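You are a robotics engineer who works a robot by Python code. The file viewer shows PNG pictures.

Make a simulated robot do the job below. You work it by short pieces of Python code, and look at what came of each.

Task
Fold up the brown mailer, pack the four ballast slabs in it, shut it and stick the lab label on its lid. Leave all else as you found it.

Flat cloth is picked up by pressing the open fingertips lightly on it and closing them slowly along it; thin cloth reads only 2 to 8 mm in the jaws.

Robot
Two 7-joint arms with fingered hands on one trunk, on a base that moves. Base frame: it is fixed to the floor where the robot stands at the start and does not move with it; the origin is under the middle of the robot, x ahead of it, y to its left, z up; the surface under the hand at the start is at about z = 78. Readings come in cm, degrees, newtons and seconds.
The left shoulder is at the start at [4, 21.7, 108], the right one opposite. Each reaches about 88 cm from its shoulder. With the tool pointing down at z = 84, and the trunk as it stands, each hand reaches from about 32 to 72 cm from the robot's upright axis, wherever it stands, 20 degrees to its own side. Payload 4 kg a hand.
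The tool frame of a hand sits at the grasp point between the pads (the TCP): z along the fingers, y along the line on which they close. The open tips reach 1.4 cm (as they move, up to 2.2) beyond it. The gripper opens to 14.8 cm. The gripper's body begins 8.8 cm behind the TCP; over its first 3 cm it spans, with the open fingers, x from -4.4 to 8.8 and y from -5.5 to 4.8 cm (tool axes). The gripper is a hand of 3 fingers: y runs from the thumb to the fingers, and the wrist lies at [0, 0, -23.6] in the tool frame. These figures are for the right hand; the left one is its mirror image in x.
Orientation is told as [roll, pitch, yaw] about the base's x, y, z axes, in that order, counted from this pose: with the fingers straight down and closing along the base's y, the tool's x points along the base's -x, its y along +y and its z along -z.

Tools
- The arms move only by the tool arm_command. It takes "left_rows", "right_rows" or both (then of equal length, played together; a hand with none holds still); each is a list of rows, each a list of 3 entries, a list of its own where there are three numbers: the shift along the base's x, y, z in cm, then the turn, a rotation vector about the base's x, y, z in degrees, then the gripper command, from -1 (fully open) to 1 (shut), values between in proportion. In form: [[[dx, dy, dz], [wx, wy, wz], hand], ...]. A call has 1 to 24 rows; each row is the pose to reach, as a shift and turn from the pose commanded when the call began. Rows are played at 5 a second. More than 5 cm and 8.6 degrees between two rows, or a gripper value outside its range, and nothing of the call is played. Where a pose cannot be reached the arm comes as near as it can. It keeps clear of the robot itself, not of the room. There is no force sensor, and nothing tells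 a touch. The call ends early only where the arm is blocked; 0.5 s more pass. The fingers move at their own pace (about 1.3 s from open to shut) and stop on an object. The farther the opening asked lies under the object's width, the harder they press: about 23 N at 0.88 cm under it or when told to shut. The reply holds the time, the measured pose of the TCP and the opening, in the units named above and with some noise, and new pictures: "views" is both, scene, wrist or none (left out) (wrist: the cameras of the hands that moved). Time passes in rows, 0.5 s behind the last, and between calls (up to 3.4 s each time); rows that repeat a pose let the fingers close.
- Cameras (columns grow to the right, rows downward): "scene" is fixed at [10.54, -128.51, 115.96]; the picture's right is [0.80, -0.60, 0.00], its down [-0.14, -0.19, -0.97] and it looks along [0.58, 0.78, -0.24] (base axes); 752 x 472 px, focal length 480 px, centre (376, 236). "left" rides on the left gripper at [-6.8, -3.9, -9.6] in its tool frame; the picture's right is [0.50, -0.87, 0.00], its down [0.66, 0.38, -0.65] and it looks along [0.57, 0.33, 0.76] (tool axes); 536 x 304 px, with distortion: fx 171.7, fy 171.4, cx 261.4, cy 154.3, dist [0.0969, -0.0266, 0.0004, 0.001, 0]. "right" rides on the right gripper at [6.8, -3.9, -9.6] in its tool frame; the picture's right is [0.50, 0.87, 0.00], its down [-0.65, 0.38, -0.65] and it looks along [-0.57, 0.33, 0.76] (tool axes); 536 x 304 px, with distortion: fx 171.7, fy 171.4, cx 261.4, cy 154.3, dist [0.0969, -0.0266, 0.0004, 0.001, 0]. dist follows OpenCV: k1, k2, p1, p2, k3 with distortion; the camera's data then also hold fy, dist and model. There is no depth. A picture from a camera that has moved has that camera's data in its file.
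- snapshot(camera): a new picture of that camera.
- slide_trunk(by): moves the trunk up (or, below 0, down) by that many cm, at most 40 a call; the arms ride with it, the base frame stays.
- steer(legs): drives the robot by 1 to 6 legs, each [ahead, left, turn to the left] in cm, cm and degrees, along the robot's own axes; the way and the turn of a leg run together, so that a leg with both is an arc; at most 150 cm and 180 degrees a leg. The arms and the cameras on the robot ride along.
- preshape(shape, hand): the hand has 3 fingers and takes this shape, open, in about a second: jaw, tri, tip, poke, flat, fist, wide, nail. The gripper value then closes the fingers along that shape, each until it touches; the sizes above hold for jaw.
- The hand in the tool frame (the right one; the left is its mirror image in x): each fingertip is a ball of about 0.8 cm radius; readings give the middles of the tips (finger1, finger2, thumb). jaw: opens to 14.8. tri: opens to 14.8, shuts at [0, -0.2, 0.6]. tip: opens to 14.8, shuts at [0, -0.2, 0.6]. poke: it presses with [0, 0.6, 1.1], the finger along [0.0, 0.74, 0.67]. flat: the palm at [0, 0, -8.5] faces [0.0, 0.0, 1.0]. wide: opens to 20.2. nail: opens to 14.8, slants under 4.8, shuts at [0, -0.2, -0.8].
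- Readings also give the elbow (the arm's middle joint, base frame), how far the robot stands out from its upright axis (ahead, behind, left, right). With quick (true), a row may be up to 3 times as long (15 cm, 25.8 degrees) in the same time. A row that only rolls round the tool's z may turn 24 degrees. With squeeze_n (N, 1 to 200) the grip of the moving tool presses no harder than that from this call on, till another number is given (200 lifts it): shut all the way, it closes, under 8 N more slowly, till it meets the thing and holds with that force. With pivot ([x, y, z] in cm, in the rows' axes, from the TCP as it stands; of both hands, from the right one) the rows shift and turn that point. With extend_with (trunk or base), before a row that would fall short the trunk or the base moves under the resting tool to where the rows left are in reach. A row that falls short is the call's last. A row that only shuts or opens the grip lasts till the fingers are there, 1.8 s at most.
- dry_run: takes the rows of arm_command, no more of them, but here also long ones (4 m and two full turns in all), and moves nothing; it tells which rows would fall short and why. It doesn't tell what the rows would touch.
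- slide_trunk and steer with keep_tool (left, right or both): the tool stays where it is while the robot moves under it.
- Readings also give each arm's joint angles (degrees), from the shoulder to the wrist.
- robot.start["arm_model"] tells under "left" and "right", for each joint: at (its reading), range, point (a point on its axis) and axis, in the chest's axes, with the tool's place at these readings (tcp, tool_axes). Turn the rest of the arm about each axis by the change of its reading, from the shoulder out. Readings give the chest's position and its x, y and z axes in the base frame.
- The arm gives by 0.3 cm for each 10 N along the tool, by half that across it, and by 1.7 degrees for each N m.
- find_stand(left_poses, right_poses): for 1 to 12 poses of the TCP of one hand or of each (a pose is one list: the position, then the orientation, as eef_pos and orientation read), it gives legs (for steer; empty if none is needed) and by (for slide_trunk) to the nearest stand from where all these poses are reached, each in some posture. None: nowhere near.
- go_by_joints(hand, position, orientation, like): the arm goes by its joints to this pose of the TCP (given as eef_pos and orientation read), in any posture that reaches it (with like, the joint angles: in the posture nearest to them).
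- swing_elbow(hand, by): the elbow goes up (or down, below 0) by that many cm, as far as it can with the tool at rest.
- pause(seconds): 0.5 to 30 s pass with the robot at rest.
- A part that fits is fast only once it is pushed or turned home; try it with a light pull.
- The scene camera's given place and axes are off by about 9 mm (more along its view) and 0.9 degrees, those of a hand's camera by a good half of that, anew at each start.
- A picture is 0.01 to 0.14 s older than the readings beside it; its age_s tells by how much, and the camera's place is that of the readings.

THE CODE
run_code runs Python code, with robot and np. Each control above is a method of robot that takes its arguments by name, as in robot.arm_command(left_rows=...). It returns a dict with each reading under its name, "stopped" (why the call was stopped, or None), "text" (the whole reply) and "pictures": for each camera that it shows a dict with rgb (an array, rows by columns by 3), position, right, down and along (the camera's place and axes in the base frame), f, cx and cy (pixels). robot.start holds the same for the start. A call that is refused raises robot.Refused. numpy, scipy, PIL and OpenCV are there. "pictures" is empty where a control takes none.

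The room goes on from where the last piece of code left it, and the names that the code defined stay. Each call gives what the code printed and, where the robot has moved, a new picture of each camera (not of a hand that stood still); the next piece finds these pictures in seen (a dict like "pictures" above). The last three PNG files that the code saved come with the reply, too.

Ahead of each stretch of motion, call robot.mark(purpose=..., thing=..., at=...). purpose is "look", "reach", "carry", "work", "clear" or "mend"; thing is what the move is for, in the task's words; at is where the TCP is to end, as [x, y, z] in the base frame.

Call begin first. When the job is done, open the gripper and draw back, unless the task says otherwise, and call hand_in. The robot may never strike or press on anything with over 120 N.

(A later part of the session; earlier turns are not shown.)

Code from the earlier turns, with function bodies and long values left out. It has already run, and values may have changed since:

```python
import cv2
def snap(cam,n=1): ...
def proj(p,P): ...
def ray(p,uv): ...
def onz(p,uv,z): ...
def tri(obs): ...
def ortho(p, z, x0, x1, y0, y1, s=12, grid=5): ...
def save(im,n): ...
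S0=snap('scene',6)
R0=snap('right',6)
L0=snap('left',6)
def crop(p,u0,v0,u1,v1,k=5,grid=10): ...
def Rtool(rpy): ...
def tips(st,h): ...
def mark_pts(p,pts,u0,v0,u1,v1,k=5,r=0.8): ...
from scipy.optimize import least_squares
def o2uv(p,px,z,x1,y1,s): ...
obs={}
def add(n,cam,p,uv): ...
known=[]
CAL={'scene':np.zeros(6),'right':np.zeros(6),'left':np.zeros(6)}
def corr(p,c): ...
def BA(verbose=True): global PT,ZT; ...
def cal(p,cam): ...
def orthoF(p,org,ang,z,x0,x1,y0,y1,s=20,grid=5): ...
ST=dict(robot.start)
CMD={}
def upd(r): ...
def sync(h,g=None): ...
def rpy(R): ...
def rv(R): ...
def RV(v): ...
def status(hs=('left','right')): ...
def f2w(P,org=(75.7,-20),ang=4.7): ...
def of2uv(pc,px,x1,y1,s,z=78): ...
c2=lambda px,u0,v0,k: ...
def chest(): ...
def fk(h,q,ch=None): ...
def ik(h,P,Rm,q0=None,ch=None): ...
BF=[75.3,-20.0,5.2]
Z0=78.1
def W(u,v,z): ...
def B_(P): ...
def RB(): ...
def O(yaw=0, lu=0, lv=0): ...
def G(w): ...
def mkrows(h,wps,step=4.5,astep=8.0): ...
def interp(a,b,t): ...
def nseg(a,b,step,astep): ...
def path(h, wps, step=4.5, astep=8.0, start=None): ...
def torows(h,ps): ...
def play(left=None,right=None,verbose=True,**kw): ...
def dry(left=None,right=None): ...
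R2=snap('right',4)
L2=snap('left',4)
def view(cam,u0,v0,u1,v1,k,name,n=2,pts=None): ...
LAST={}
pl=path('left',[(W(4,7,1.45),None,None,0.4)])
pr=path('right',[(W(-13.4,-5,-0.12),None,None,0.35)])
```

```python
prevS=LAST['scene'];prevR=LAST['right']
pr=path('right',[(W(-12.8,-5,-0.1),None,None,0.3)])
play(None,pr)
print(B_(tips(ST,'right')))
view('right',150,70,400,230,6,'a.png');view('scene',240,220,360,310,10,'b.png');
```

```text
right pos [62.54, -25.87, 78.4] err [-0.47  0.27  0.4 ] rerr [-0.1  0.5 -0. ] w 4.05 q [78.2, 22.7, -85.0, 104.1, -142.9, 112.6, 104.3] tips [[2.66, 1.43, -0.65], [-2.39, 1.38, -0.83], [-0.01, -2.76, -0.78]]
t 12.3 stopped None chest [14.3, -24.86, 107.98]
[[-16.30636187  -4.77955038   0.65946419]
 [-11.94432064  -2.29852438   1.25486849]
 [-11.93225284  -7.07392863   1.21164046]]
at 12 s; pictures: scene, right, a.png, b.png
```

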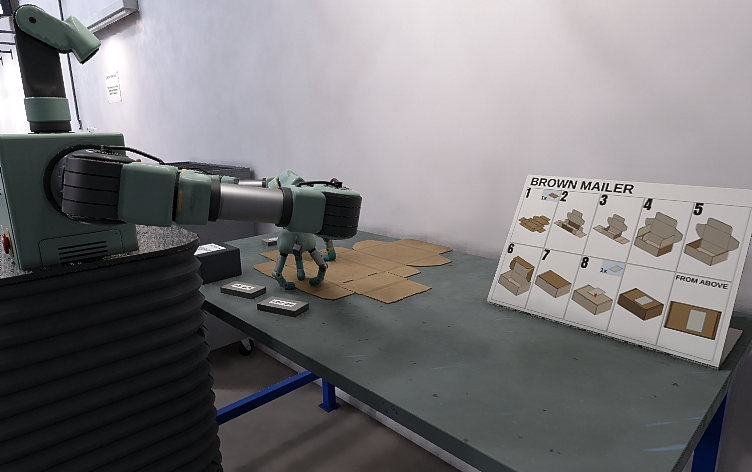

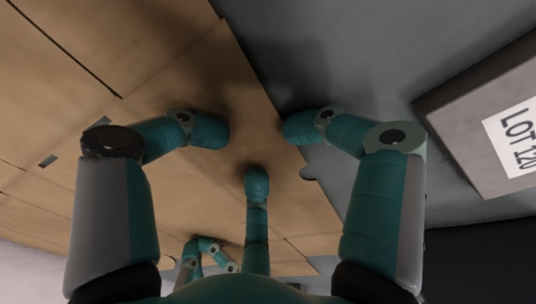

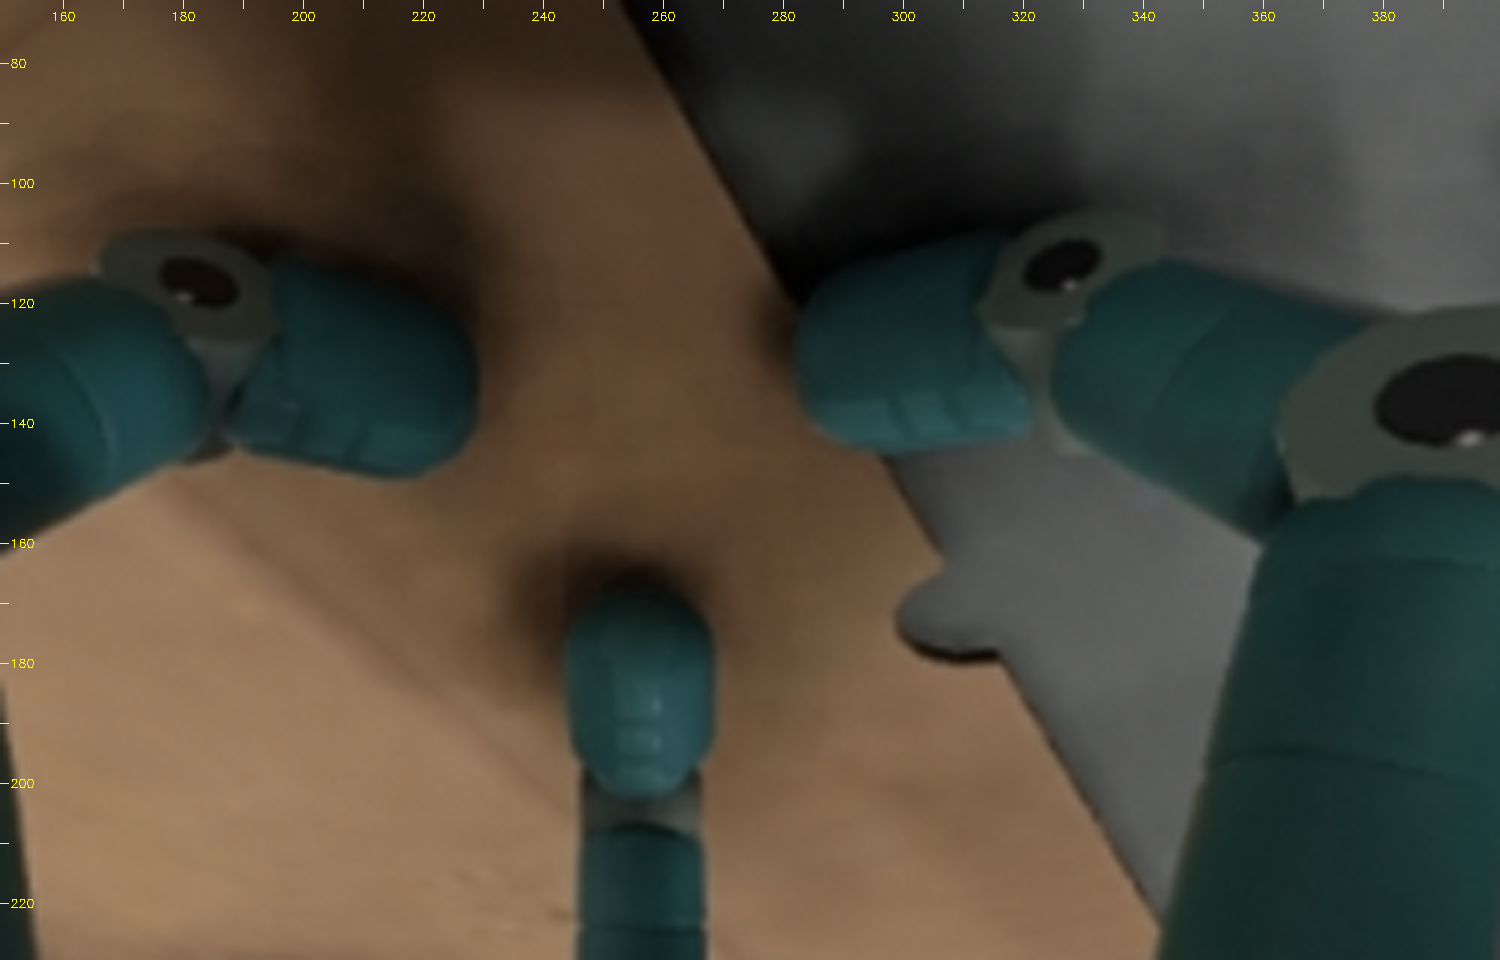

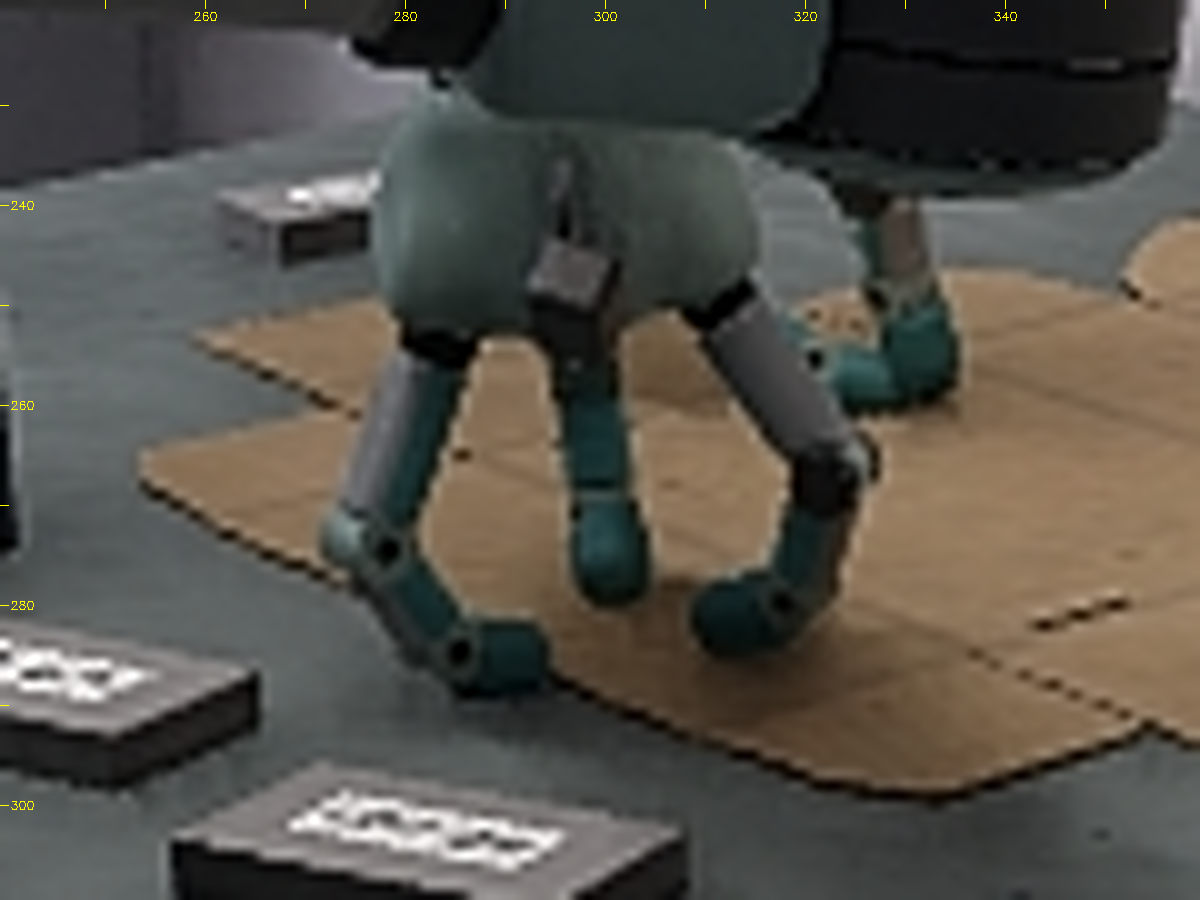

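```python
pr=path('right',[(W(-12.75,-5,0.8),None,None,0.25)])
play(None,pr)
print(B_(tips(ST,'right')))
view('right',150,70,400,230,6,'a.png');view('scene',240,220,360,310,10,'b.png');
```

```text
right pos [62.65, -26.06, 79.03] err [-0.41  0.07  0.13] rerr [-0.1  0.3  0.2] w 3.9 q [78.9, 22.9, -84.9, 104.7, -142.7, 113.0, 104.3] tips [[2.27, 1.44, -0.69], [-2.39, 1.38, -0.83], [-0.01, -2.76, -0.78]]
t 13.7 stopped None chest [14.48, -24.83, 107.91]
[[-15.88856657  -4.78436956   1.35011385]
 [-11.86372386  -2.49364177   1.8904909 ]
 [-11.83551387  -7.26896759   1.84613443]]
at 14 s; pictures: scene, right, a.png, b.png
```

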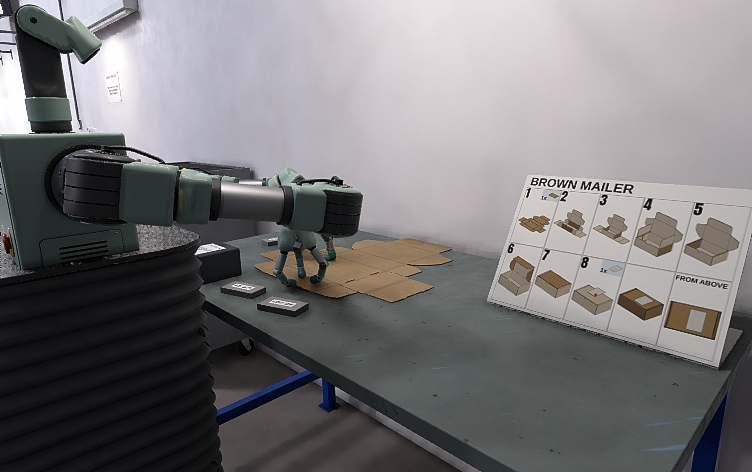

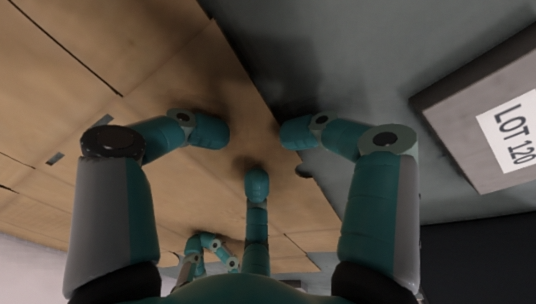

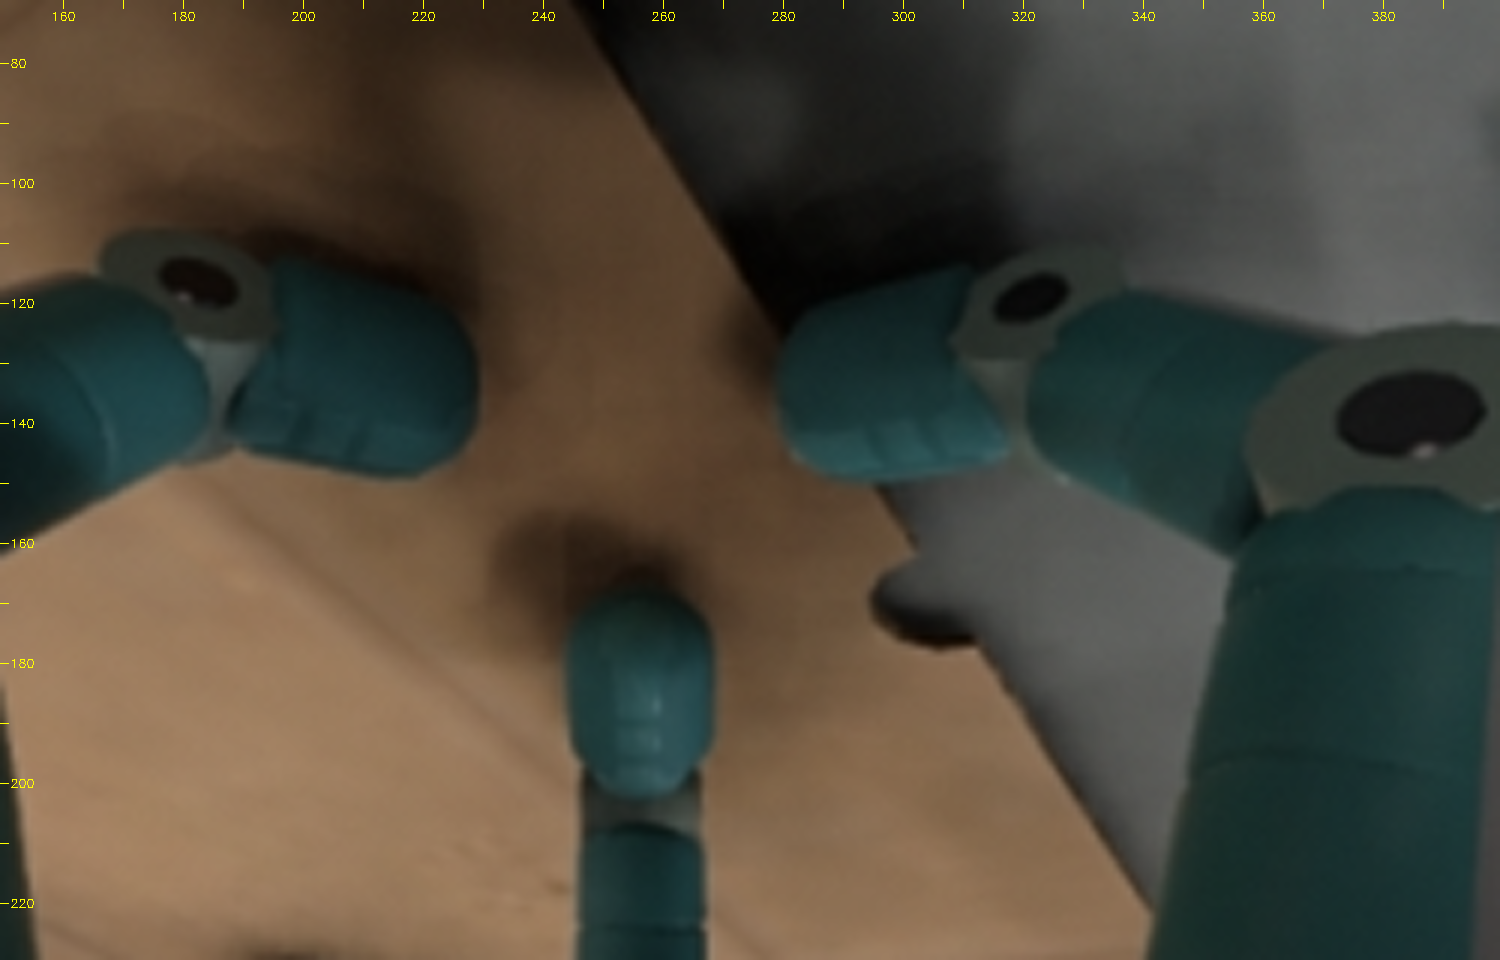

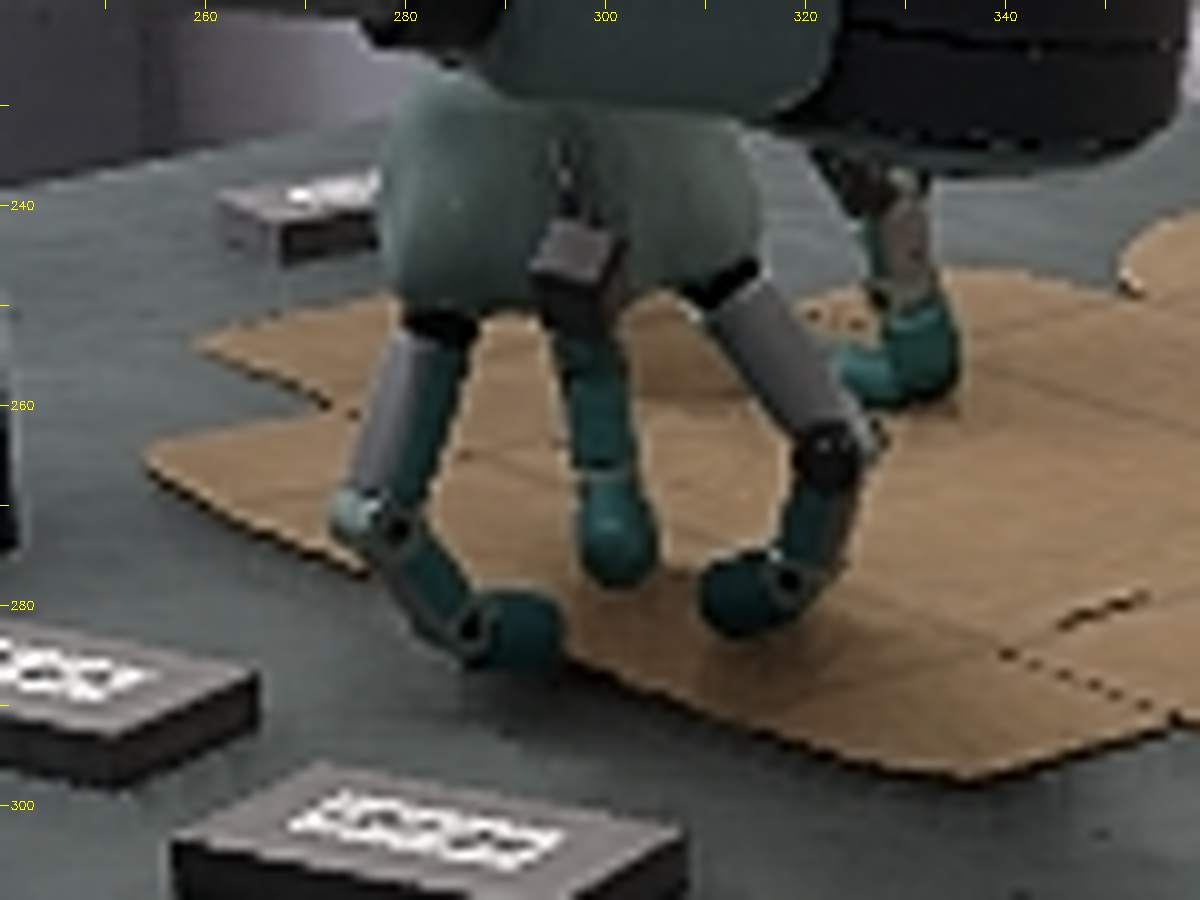

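```python
# hinge model of the blank (flat coordinates u,v); angles >0 fold toward the inner (upper) face
HU=7.75;HV=11.85;WH=8.35
def mir(poly,su=1,sv=1): return [(su*a,sv*b) for a,b in poly]
ear=[(8.05,11.55),(8.05,18.9),(14.3,18.9),(15.6,16.6),(15.9,11.55)]
flap=[(16.4,10.8),(16.6,12),(18.2,15),(22.3,18.3),(28.2,18.4),(30.4,10.8)]
PAN={'base':(None,None,None,[(-HU,-HV),(-HU,HV),(HU,HV),(HU,-HV)]),
'F':('base',(-HU,0),(0,1),[(-HU,-11.55),(-16.1,-11.55),(-16.1,-1),(-15.1,-.5),(-15.1,.5),(-16.1,1),(-16.1,11.55),(-HU,11.55)]),
'K':('base',(HU,0),(0,-1),[(HU,-11.55),(16.1,-11.55),(16.1,11.55),(HU,11.55)]),
'lid':('K',(16.1,0),(0,-1),[(16.1,-10.8),(31.2,-10.8),(31.2,10.8),(16.1,10.8)]),
'tuck':('lid',(31.2,0),(0,-1),[(31.2,-10.5),(38,-10.4),(38.9,-9.2),(38.9,9.2),(38,10.4),(31.2,10.5)])}
for s,n in((1,'L'),(-1,'R')):
    PAN['eF'+n]=('F',(0,s*11.55),(s,0),mir(ear,-1,s));PAN['eK'+n]=('K',(0,s*11.55),(s,0),mir(ear,1,s))
    PAN['fl'+n]=('lid',(0,s*10.8),(s,0),mir(flap,1,s))
    PAN['o'+n]=('base',(0,s*HV),(s,0),mir([(-7.85,HV),(-7.85,20.2),(7.85,20.2),(7.85,HV)],1,s))
    PAN['s'+n]=('o'+n,(0,s*20.2),(s,0),mir([(-7.5,20.2),(-7.5,21),(7.5,21),(7.5,20.2)],1,s))
    PAN['i'+n]=('s'+n,(0,s*21),(s,0),mir([(-7.4,21),(-7.2,28.95),(7.2,28.95),(7.4,21)],1,s))
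ANG={k:0. for k in PAN}
def xf(n,ang):
    par,p,a,_=PAN[n]
    if par is None: return np.eye(3),np.zeros(3)
    Rp,tp=xf(par,ang);p=np.array([p[0],p[1],0.]);Rr=RV(np.array([a[0],a[1],0.])*ang[n])
    return Rp@Rr,tp+Rp@(p-Rr@p)
def pp(n,uv,ang=None,bf=None,off=0):
    ang=ang or ANG;bf=bf or BF;Rr,t=xf(n,ang);uv=np.atleast_2d(np.array(uv,float))
    P=np.c_[uv,np.full(len(uv),off)]@Rr.T+t+np.array([0,0,Z0+.12])
    return f2w(P,bf[:2],bf[2])
def overlay(pc,box=None,k=3,ang=None,bf=None,only=None,gain=1.,pts=(),lines=True):
    u0,v0,u1,v1=box or (0,0,pc['rgb'].shape[1],pc['rgb'].shape[0])
    q=dict(pc);q['rgb']=(255*(pc['rgb']/255.)**(1/gain)).astype(np.uint8)
    im=mark_pts(q,pts,u0,v0,u1,v1,k)
    if not lines: return im
    for n in only or PAN:
        P=pp(n,PAN[n][3],ang,bf)
        for a,b in zip(P,np.roll(P,-1,0)):
            L_=a+np.linspace(0,1,12)[:,None]*(b-a);uv=(proj(pc,L_)-[u0-.5,v0-.5])*k
            ok=(np.abs(uv)<5000).all(1)&((L_-pc['position'])@pc['along']>.5)
            for i in range(11):
                if ok[i] and ok[i+1]: cv2.line(im,tuple(np.round(uv[i]).astype(int).tolist()),tuple(np.round(uv[i+1]).astype(int).tolist()),(0,255,0),1)
    return im
def grab(cams=('scene','left','right'),n=3):
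    for c in cams: LAST[c]=snap(c,n);PC[c]=cal(LAST[c],c)
PC={}
def rot_about(u,v,da):
    c=W(u,v,0)[:2];a=np.radians(da);M=np.array([[np.cos(a),-np.sin(a)],[np.sin(a),np.cos(a)]])
    o=c+M@(np.array(BF[:2])-c);return [o[0],o[1],BF[2]+da]
grab()
bf=rot_about(3.9,7.1,3.5);ANG['F']=4
save(overlay(PC['scene'],(240,220,470,315),6,bf=bf),'a.png');save(overlay(PC['left'],bf=bf),'b.png');save(overlay(PC['right'],bf=bf,gain=1.5),'c.png');print(bf)
```

```text
[np.float64(75.75928350039943), np.float64(-20.183977502361078), 8.7]
at 14 s; pictures: a.png, b.png, c.png
```

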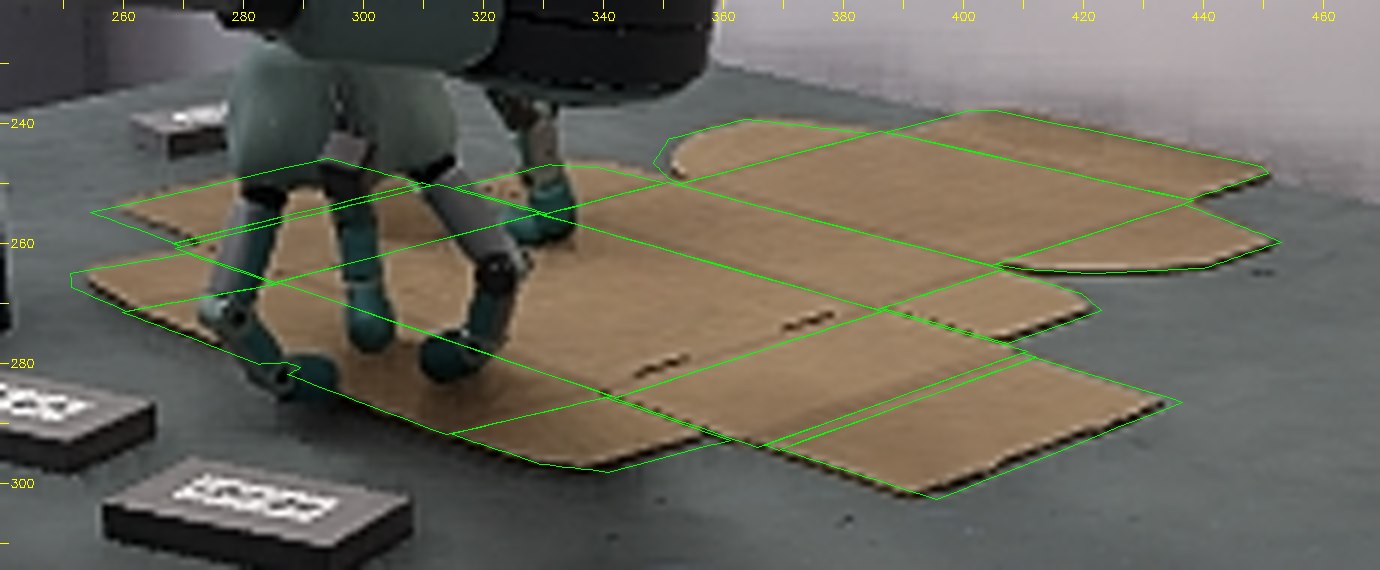

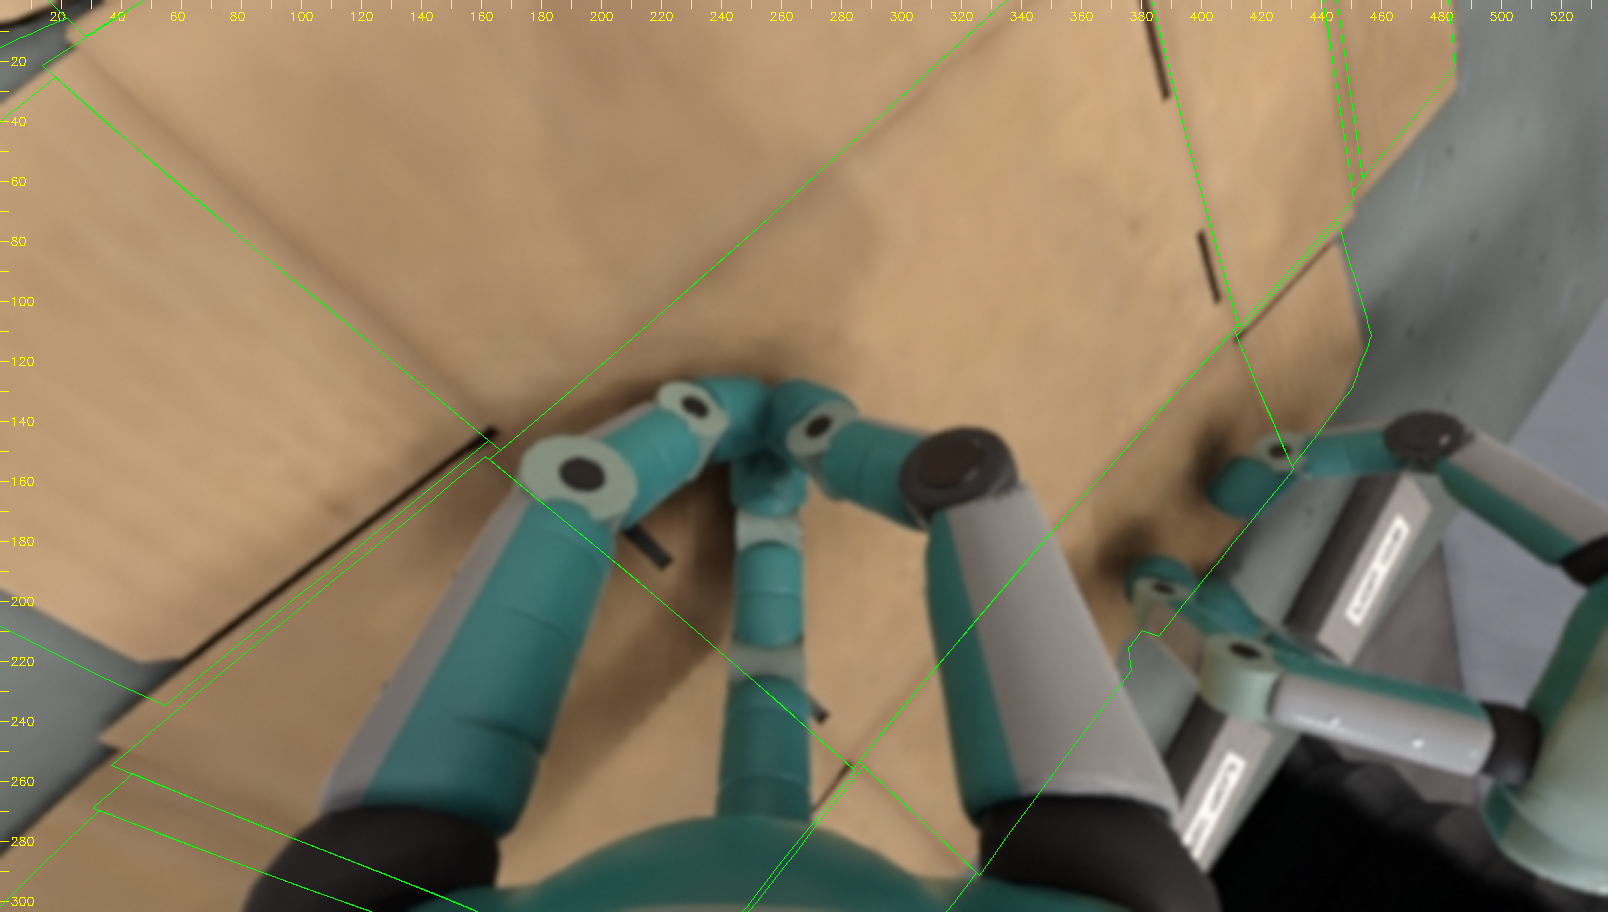

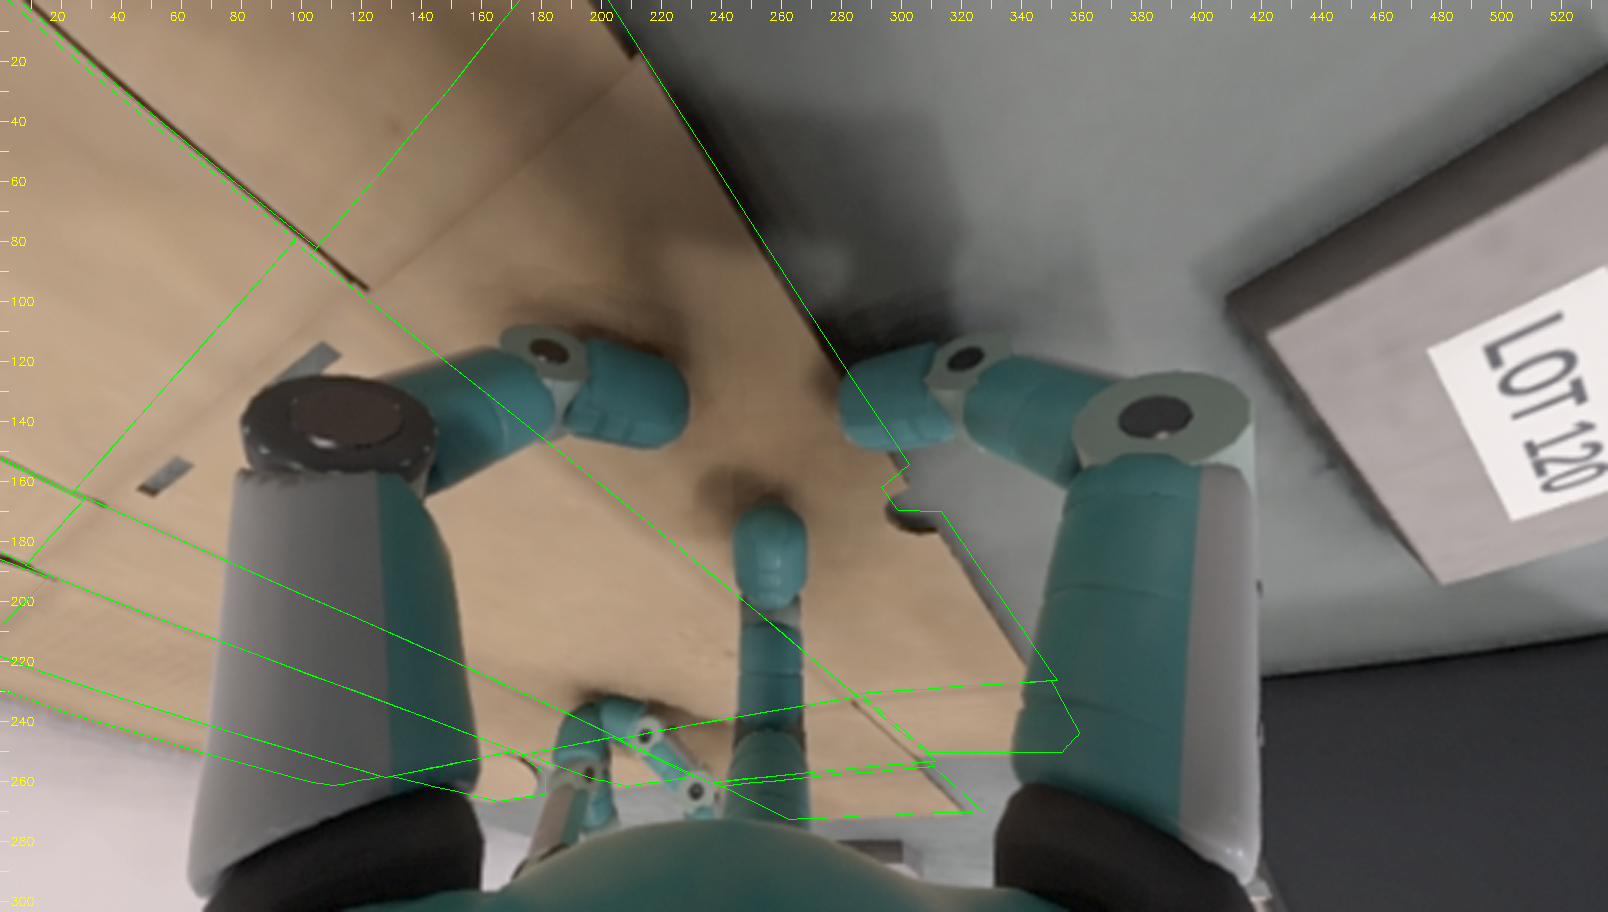

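```python
flat={k:0. for k in PAN}
save(overlay(cal(R2,'right'),ang=flat,gain=1.3,lines=False),'a.png');save(overlay(cal(L2,'left'),ang=flat,lines=False),'b.png')
```

```text
at 14 s; pictures: a.png, b.png
```

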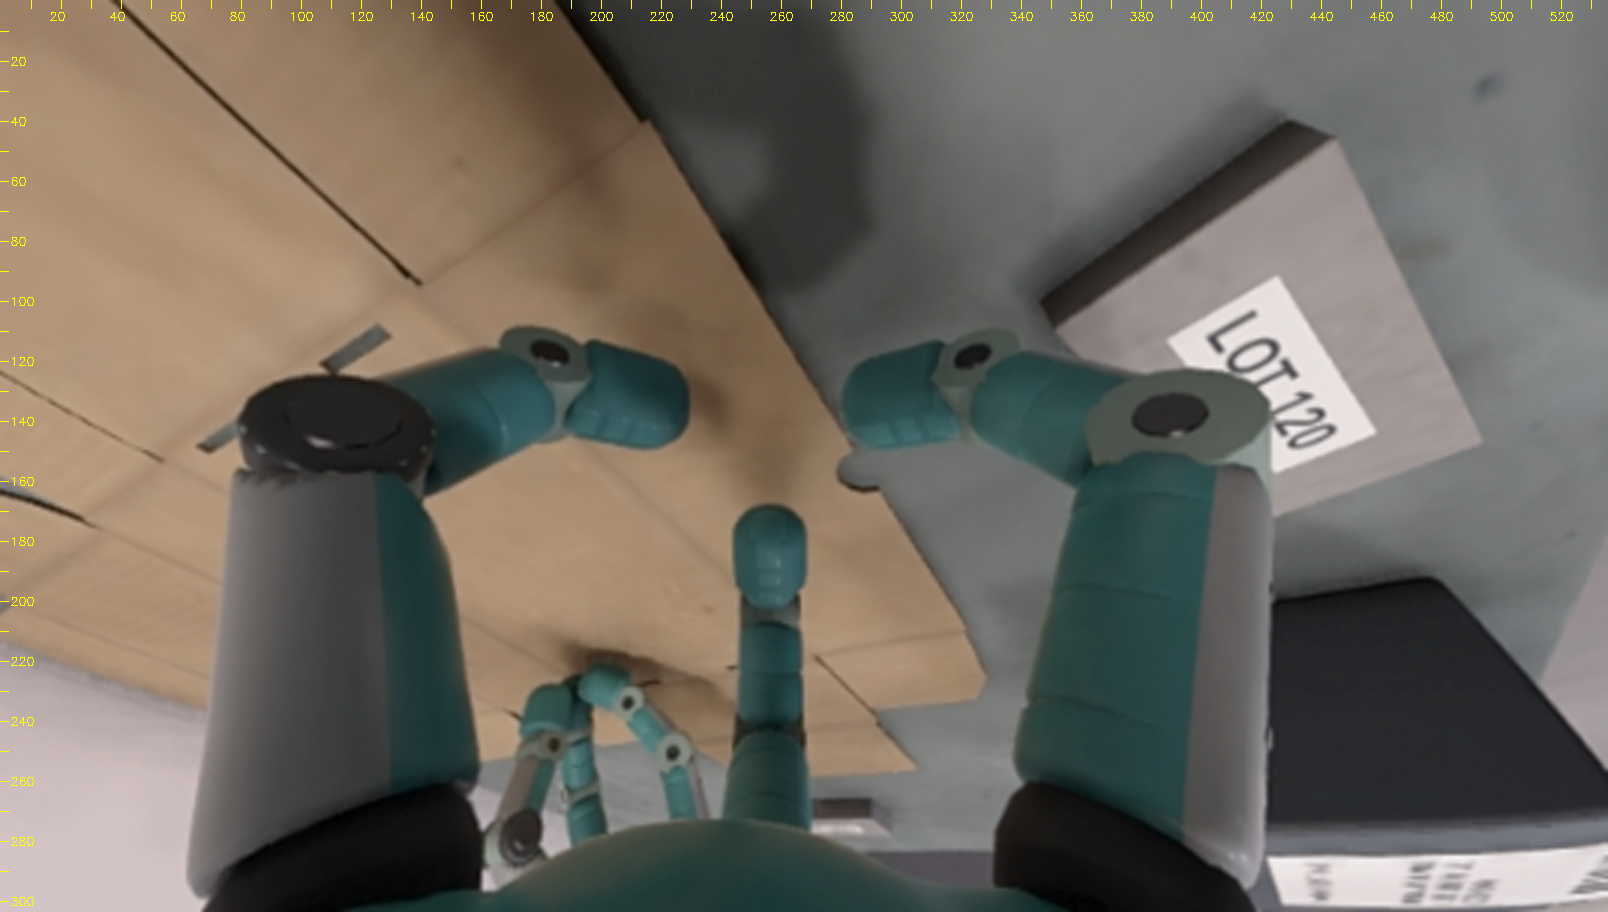

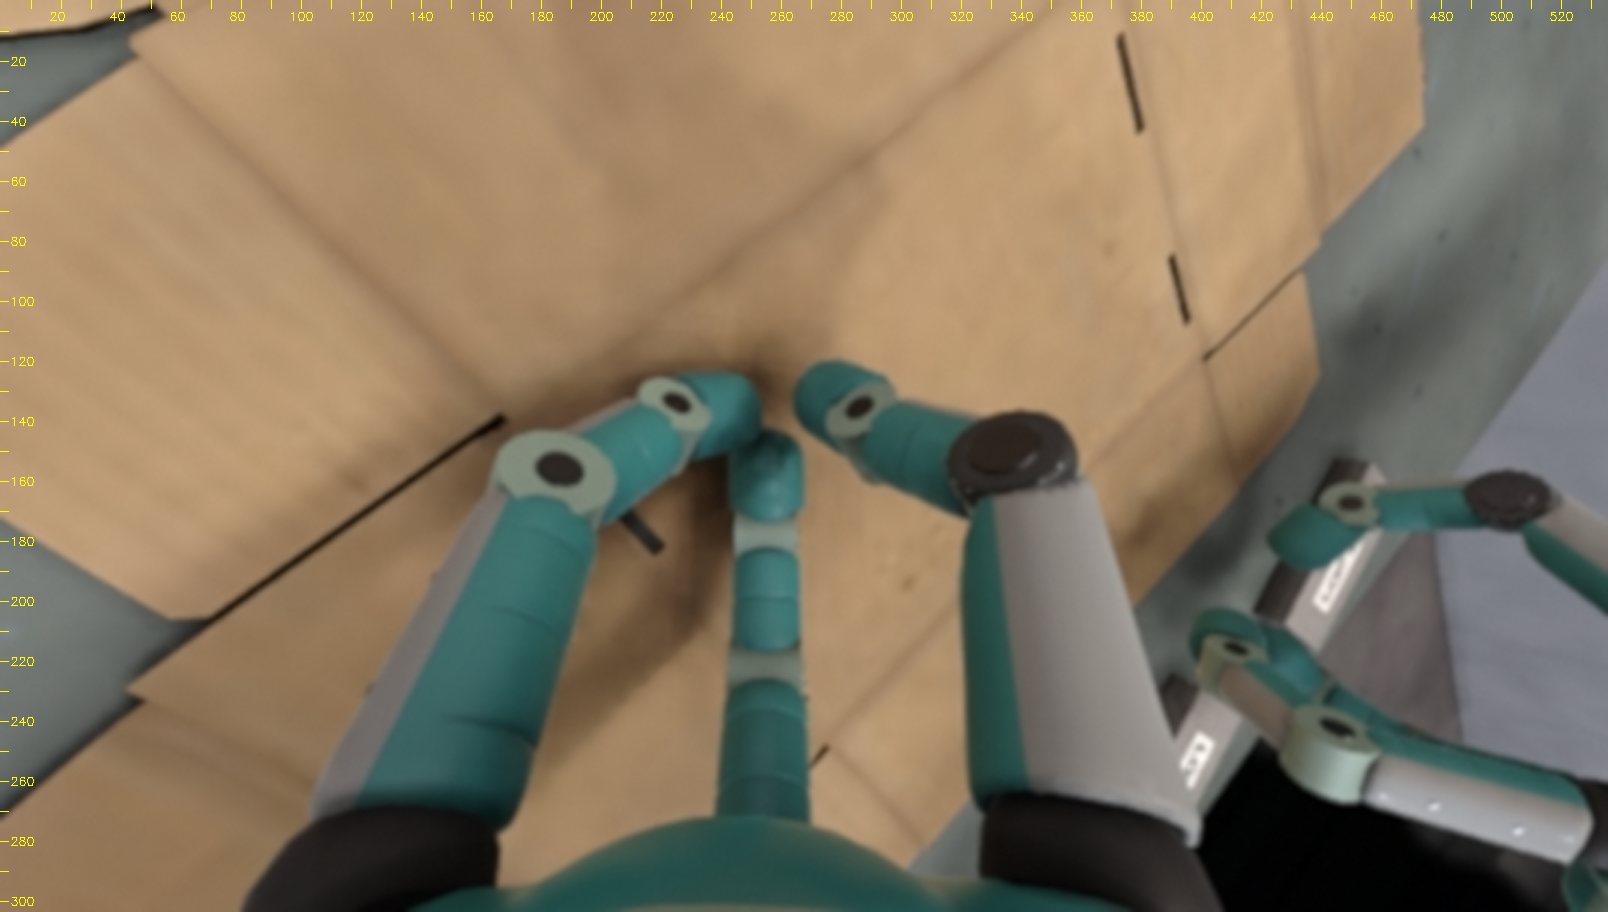

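```python
for n,px in {'A':(421,284),'B':(163,462),'C':(816,656),'D':(836,470),'G':(918,771),'slF':(385,331),'slE':(326,368),'slC':(202,449),'s120a':(1057,328),'s120b':(1335,139),'s120c':(1483,441),'O':(707,609),'tblk':(1437,576),'I':(95,526)}.items():
    if n!='I': add(n,'right',R2,c2(px,0,0,3))
for n,px in {'A':(1204,359),'C':(828,745),'F':(1424,125),'J':(1319,374),'slC':(1121,34),'slD':(1141,131),'slE':(1171,256),'slF':(1187,323),'O':(908,582)}.items(): add(n,'left',L2,c2(px,0,0,3))
Rr2=RB()@np.eye(3)
tR2=np.array([[-18.5107,-5.1959,4.1442],[-14.4255,-2.7871,4.6661],[-14.4145,-7.5625,4.6206]])
for i,px in {0:(828,318),2:(422,318),1:(633,547)}.items(): known.append(('right',R2,W(*tR2[i]),c2(px,130,70,5)))
obs.pop('labd_',None)
def shiftpic(p,o):
    q=dict(p);M=RV([0,0,o[2]]);q['position']=M@p['position']+np.array([o[0],o[1],0])
    for k in ['right','down','along']:q[k]=M@p[k]
    return q
def BA(verbose=True):
    global PT,ZT,ODO
    names=[n for n in obs if len(obs[n])>1]
    X0=[tri([(corr(p,CAL[c]),uv) for c,p,uv in obs[n]])[0] for n in names]
    x0=np.concatenate([CAL['scene'],CAL['right'],CAL['left'],[78,0,0,0],np.ravel(X0)])
    def res(x):
        cal_={'scene':x[:6],'right':x[6:12],'left':x[12:18]};zt=x[18];od=x[19:22];X=x[22:].reshape(-1,3)
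        r=[cal_['scene']/np.array([.5,.5,.9,.55,.55,.55]),cal_['right']/np.array([.3,.3,.4,.35,.35,.35]),cal_['left']/np.array([.3,.3,.4,.35,.35,.35]),[(zt-78)/.1],od/np.array([.4,.4,.3])]
        cache={}
        def cp(c,p):
            if id(p) not in cache:
                q=corr(p,cal_[c])
                cache[id(p)]=shiftpic(q,od) if (p is R0 or p is L0) else q
            return cache[id(p)]
        for n,P in zip(names,X):
            for c,p,uv in obs[n]: r.append((proj(cp(c,p),P)-uv)/(.6 if p not in () else 1))
            if n[0]=='t': r.append([(P[2]-zt)/.03])
            if n in list('ABCDEFGHJO'): r.append([(P[2]-zt-.22)/.07])
            if n[:2]=='sl': r.append([(P[2]-zt-.15)/.1])
        for c,p,P,uv in known:
            if p is S0: P=RV([0,0,od[2]])@P+np.array([od[0],od[1],0])
            r.append((proj(cp(c,p),P)-uv)/1.)
        return np.concatenate(r)
    so=least_squares(res,x0,loss='soft_l1',f_scale=1.5)
    x=so.x;CAL.update({'scene':x[:6],'right':x[6:12],'left':x[12:18]});ZT=x[18];ODO=x[19:22]
    PT=dict(zip(names,x[22:].reshape(-1,3)))
    if verbose:
        print({k:np.round(v,2) for k,v in CAL.items()},ZT,ODO,so.cost)
        for n in names: print(n,np.round(PT[n],2),np.round(B_(PT[n]),2),[float(np.round(np.linalg.norm(proj(shiftpic(corr(p,CAL[c]),ODO) if (p is R0 or p is L0) else corr(p,CAL[c]),PT[n])-uv),1)) for c,p,uv in obs[n]])
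        print([np.round(proj(corr(p,CAL[c]),P)-uv,1).tolist() for c,p,P,uv in known])
BA()
```

```text
{'scene': array([ 0.01, -1.14,  0.78,  0.3 , -0.46,  0.87]), 'right': array([ 0.46,  0.39, -0.36, -0.43, -0.55,  0.28]), 'left': array([ 0.14,  0.08, -0.83,  0.31,  0.34,  0.61])} 78.08066660745052 [-0.04638336  0.21559766  0.22843056] 79.27664838004313
A [ 68.47 -32.1   78.27] [ -7.9  -11.44   0.17] [0.8, 0.4, 0.5, 0.5, 0.3]
B [ 84.33 -30.88  78.3 ] [  8.01 -11.66   0.2 ] [0.1, 0.6, 0.3, 0.3]
C [66.68 -8.86 78.24] [-7.58 11.88  0.14] [0.4, 0.2, 0.7, 1.0, 0.3, 1.0]
D [ 60.51 -21.02  78.2 ] [-14.82   0.33   0.1 ] [0.9, 0.3, 0.3, 1.0, 3.2]
E [ 84.96 -48.31  78.29] [  7.05 -29.07   0.19] [0.0, 0.2, 0.2]
F [ 70.64 -49.45  78.36] [ -7.31 -28.9    0.26] [0.5, 1.1, 0.1, 0.9]
G [66.14  8.54 78.32] [-6.54 29.26  0.22] [0.4, 0.9, 0.3, 0.3]
H [80.26  9.77 78.3 ] [ 7.64 29.2   0.2 ] [1.1, 0.6, 0.1]
I [ 92.92 -29.75  78.1 ] [ 16.67 -11.3   -0.  ] [0.6, 0.5, 0.5]
J [ 62.65 -39.73  78.31] [-14.39 -18.51   0.21] [0.9, 0.8, 0.5, 0.4]
tK [ 61.84 -45.5   78.08] [-1.571e+01 -2.417e+01 -2.000e-02] [0.1, 0.3, 0.2]
tL [ 55.11 -49.28  78.08] [-2.276e+01 -2.733e+01 -2.000e-02] [0.5, 0.5, 0.5]
tM [102.44 -37.31  78.08] [ 2.546e+01 -1.970e+01 -2.000e-02] [0.2, 0.2]
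O [ 69.89 -14.71  78.28] [-4.91  5.76  0.18] [0.1, 0.4, 0.7, 1.1, 0.4, 0.4]
N [114.09 -26.81  78.52] [ 38.02 -10.3    0.42] [0.3, 0.4]
s119a [ 56.4  -40.95  79.37] [-20.72 -19.15   1.27] [0.2, 0.1, 0.3, 0.1]
s119b [ 51.99 -43.07  79.4 ] [-25.31 -20.86   1.3 ] [0.5, 0.2, 1.0, 0.9]
s119d [ 52.1  -31.86  79.26] [-24.18  -9.71   1.16] [0.9, 0.8, 0.2]
s120a [ 53.4  -25.32  79.53] [-22.29  -3.31   1.43] [0.3, 0.5, 0.2]
s120b [ 48.95 -27.26  79.47] [-26.9   -4.84   1.37] [0.5, 0.7, 0.2]
s120d [ 49.44 -16.03  79.1 ] [-25.39   6.3    1.  ] [0.5, 0.4, 0.8]
s118b [82.11 15.55 79.42] [10.   34.79  1.32] [0.0, 0.0]
s118c [71.77 14.93 79.56] [-0.35 35.11  1.46] [0.1, 0.1]
tfar [104.47  36.29  78.08] [ 3.415e+01  5.341e+01 -2.000e-02] [0.2, 0.2]
tnear [34.43 27.32 78.07] [-3.642e+01  5.083e+01 -3.000e-02] [1.3, 1.0]
laba [50.19  1.23 85.49] [-23.08  23.41   7.39] [0.6, 0.4, 0.0, 0.3, 0.7]
labb [51.25 -6.55 85.47] [-22.73  15.58   7.37] [0.7, 0.3, 0.3, 0.4, 1.0]
labc [39.72 -8.16 85.42] [-34.36  15.02   7.32] [0.2, 0.7, 0.4, 0.8, 0.4]
blk1 [54.03 -8.   85.19] [-20.1   13.88   7.09] [0.6, 0.3, 0.4]
tblk [43.28 -9.68 78.09] [-3.095e+01  1.318e+01 -1.000e-02] [0.8, 0.4, 0.7, 0.4]
slA [72.14 -8.74 78.24] [-2.13 11.5   0.14] [0.6, 0.3, 0.5]
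slB [68.95 -8.98 78.23] [-5.32 11.55  0.13] [0.2, 0.2, 0.3]
slC [ 81.94 -30.7   78.35] [  5.65 -11.26   0.25] [0.8, 0.6, 0.1, 0.4]
slD [ 78.78 -30.94  78.3 ] [  2.48 -11.21   0.2 ] [0.5, 0.2, 0.2]
slE [ 73.82 -31.3   78.3 ] [ -2.5  -11.12   0.2 ] [0.5, 0.4, 0.2, 0.3]
slF [ 70.69 -31.5   78.31] [ -5.63 -11.04   0.21] [0.1, 0.2, 0.2, 0.2]
s119c [ 47.57 -34.26  79.43] [-28.91 -11.69   1.33] [0.3, 0.3]
s121a [50.92 15.88 79.04] [-21.03  37.94   0.94] [0.4, 0.5]
s121b [46.48 13.51 79.08] [-25.66  35.98   0.98] [0.3, 0.5]
s121c [41.67 22.57 78.95] [-29.63  45.44   0.85] [0.1, 0.2]
s121d [45.49 25.27 78.01] [-25.59  47.79  -0.09] [0.3, 0.3]
labd [38.74 -0.61 85.56] [-34.65  22.63   7.46] [0.2, 0.1]
[[1.6, 0.0], [-0.2, 0.4], [0.6, -0.1], [1.1, 0.5], [0.2, 0.4], [0.3, -0.1], [-0.4, 0.5], [0.2, 0.4], [1.4, -0.0], [0.4, 0.0], [-4.0, -0.4], [2.5, 0.5], [-0.1, -1.9]]
at 14 s; pictures: none, as the robot has not moved
```

```python
for c in LAST: PC[c]=cal(LAST[c],c)
def fit(ob,angs=(),pose=True,apply=True):
    # ob: (panel,(u,v),cam,uv)
    def un(x):
        bf=list(x[:3]) if pose else BF;a=dict(ANG);a.update(dict(zip(angs,x[3:])));return bf,a
    def f(x):
        bf,a=un(x)
        return np.concatenate([proj(PC[c],pp(n,uv0,a,bf)[0])-uv for n,uv0,c,uv in ob]+[(x[:3]-np.array(BF))*.05,(x[3:]-np.array([ANG[k] for k in angs]))*.005])
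    so=least_squares(f,np.array(list(BF)+[ANG[k] for k in angs]),loss='soft_l1',f_scale=2)
    bf,a=un(so.x);print(np.round(bf,2),{k:round(a[k],1) for k in angs},np.round(np.linalg.norm(so.fun[:2*len(ob)].reshape(-1,2),axis=1),1))
    if apply: BF[:]=[float(b) for b in bf];ANG.update(a)
c3=lambda px:c2(px,0,0,3)
fit([('base',(-7.95,-11.6),'left',c3((1236,341))),('base',(2.45,-11.3),'left',c3((1167,99))),('base',(-2.45,-11.3),'left',c3((1200,231))),('base',(-5.6,-11.3),'left',c3((1218,302))),('iR',(-7.2,-28.95),'left',c3((1456,83))),('base',(7.95,11.6),'left',c3((495,431))),('base',(-7.95,11.6),'left',c3((853,765))),
('base',(-7.95,-11.6),'right',c3((368,289))),('base',(7.95,-11.6),'right',c3((108,507))),('base',(-7.95,11.6),'right',c3((852,702))),('base',(-5.6,-11.3),'right',c3((333,349))),('F',(-16.1,-11.55),'right',c3((641,56))),('F',(-16.1,1),'right',c3((936,532)))],['F'])
print(B_(tips(ST,'right')),B_(CMD['right'][0]))
save(overlay(PC['scene'],(240,220,470,315),6),'a.png');save(overlay(PC['right'],gain=1.5),'c.png')
```

```text
[ 76.03 -19.77   6.77] {'F': np.float64(3.3)} [0.6 1.  1.3 1.6 1.8 1.9 1.7 2.3 3.2 1.8 1.3 0.8 1.2]
[[-16.76636724  -4.49356689   1.35011385]
 [-12.680296    -2.31393058   1.8904909 ]
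 [-12.78288296  -7.08823769   1.84613443]] [-13.63488368  -4.79507534   0.8       ]
at 14 s; pictures: a.png, c.png
```

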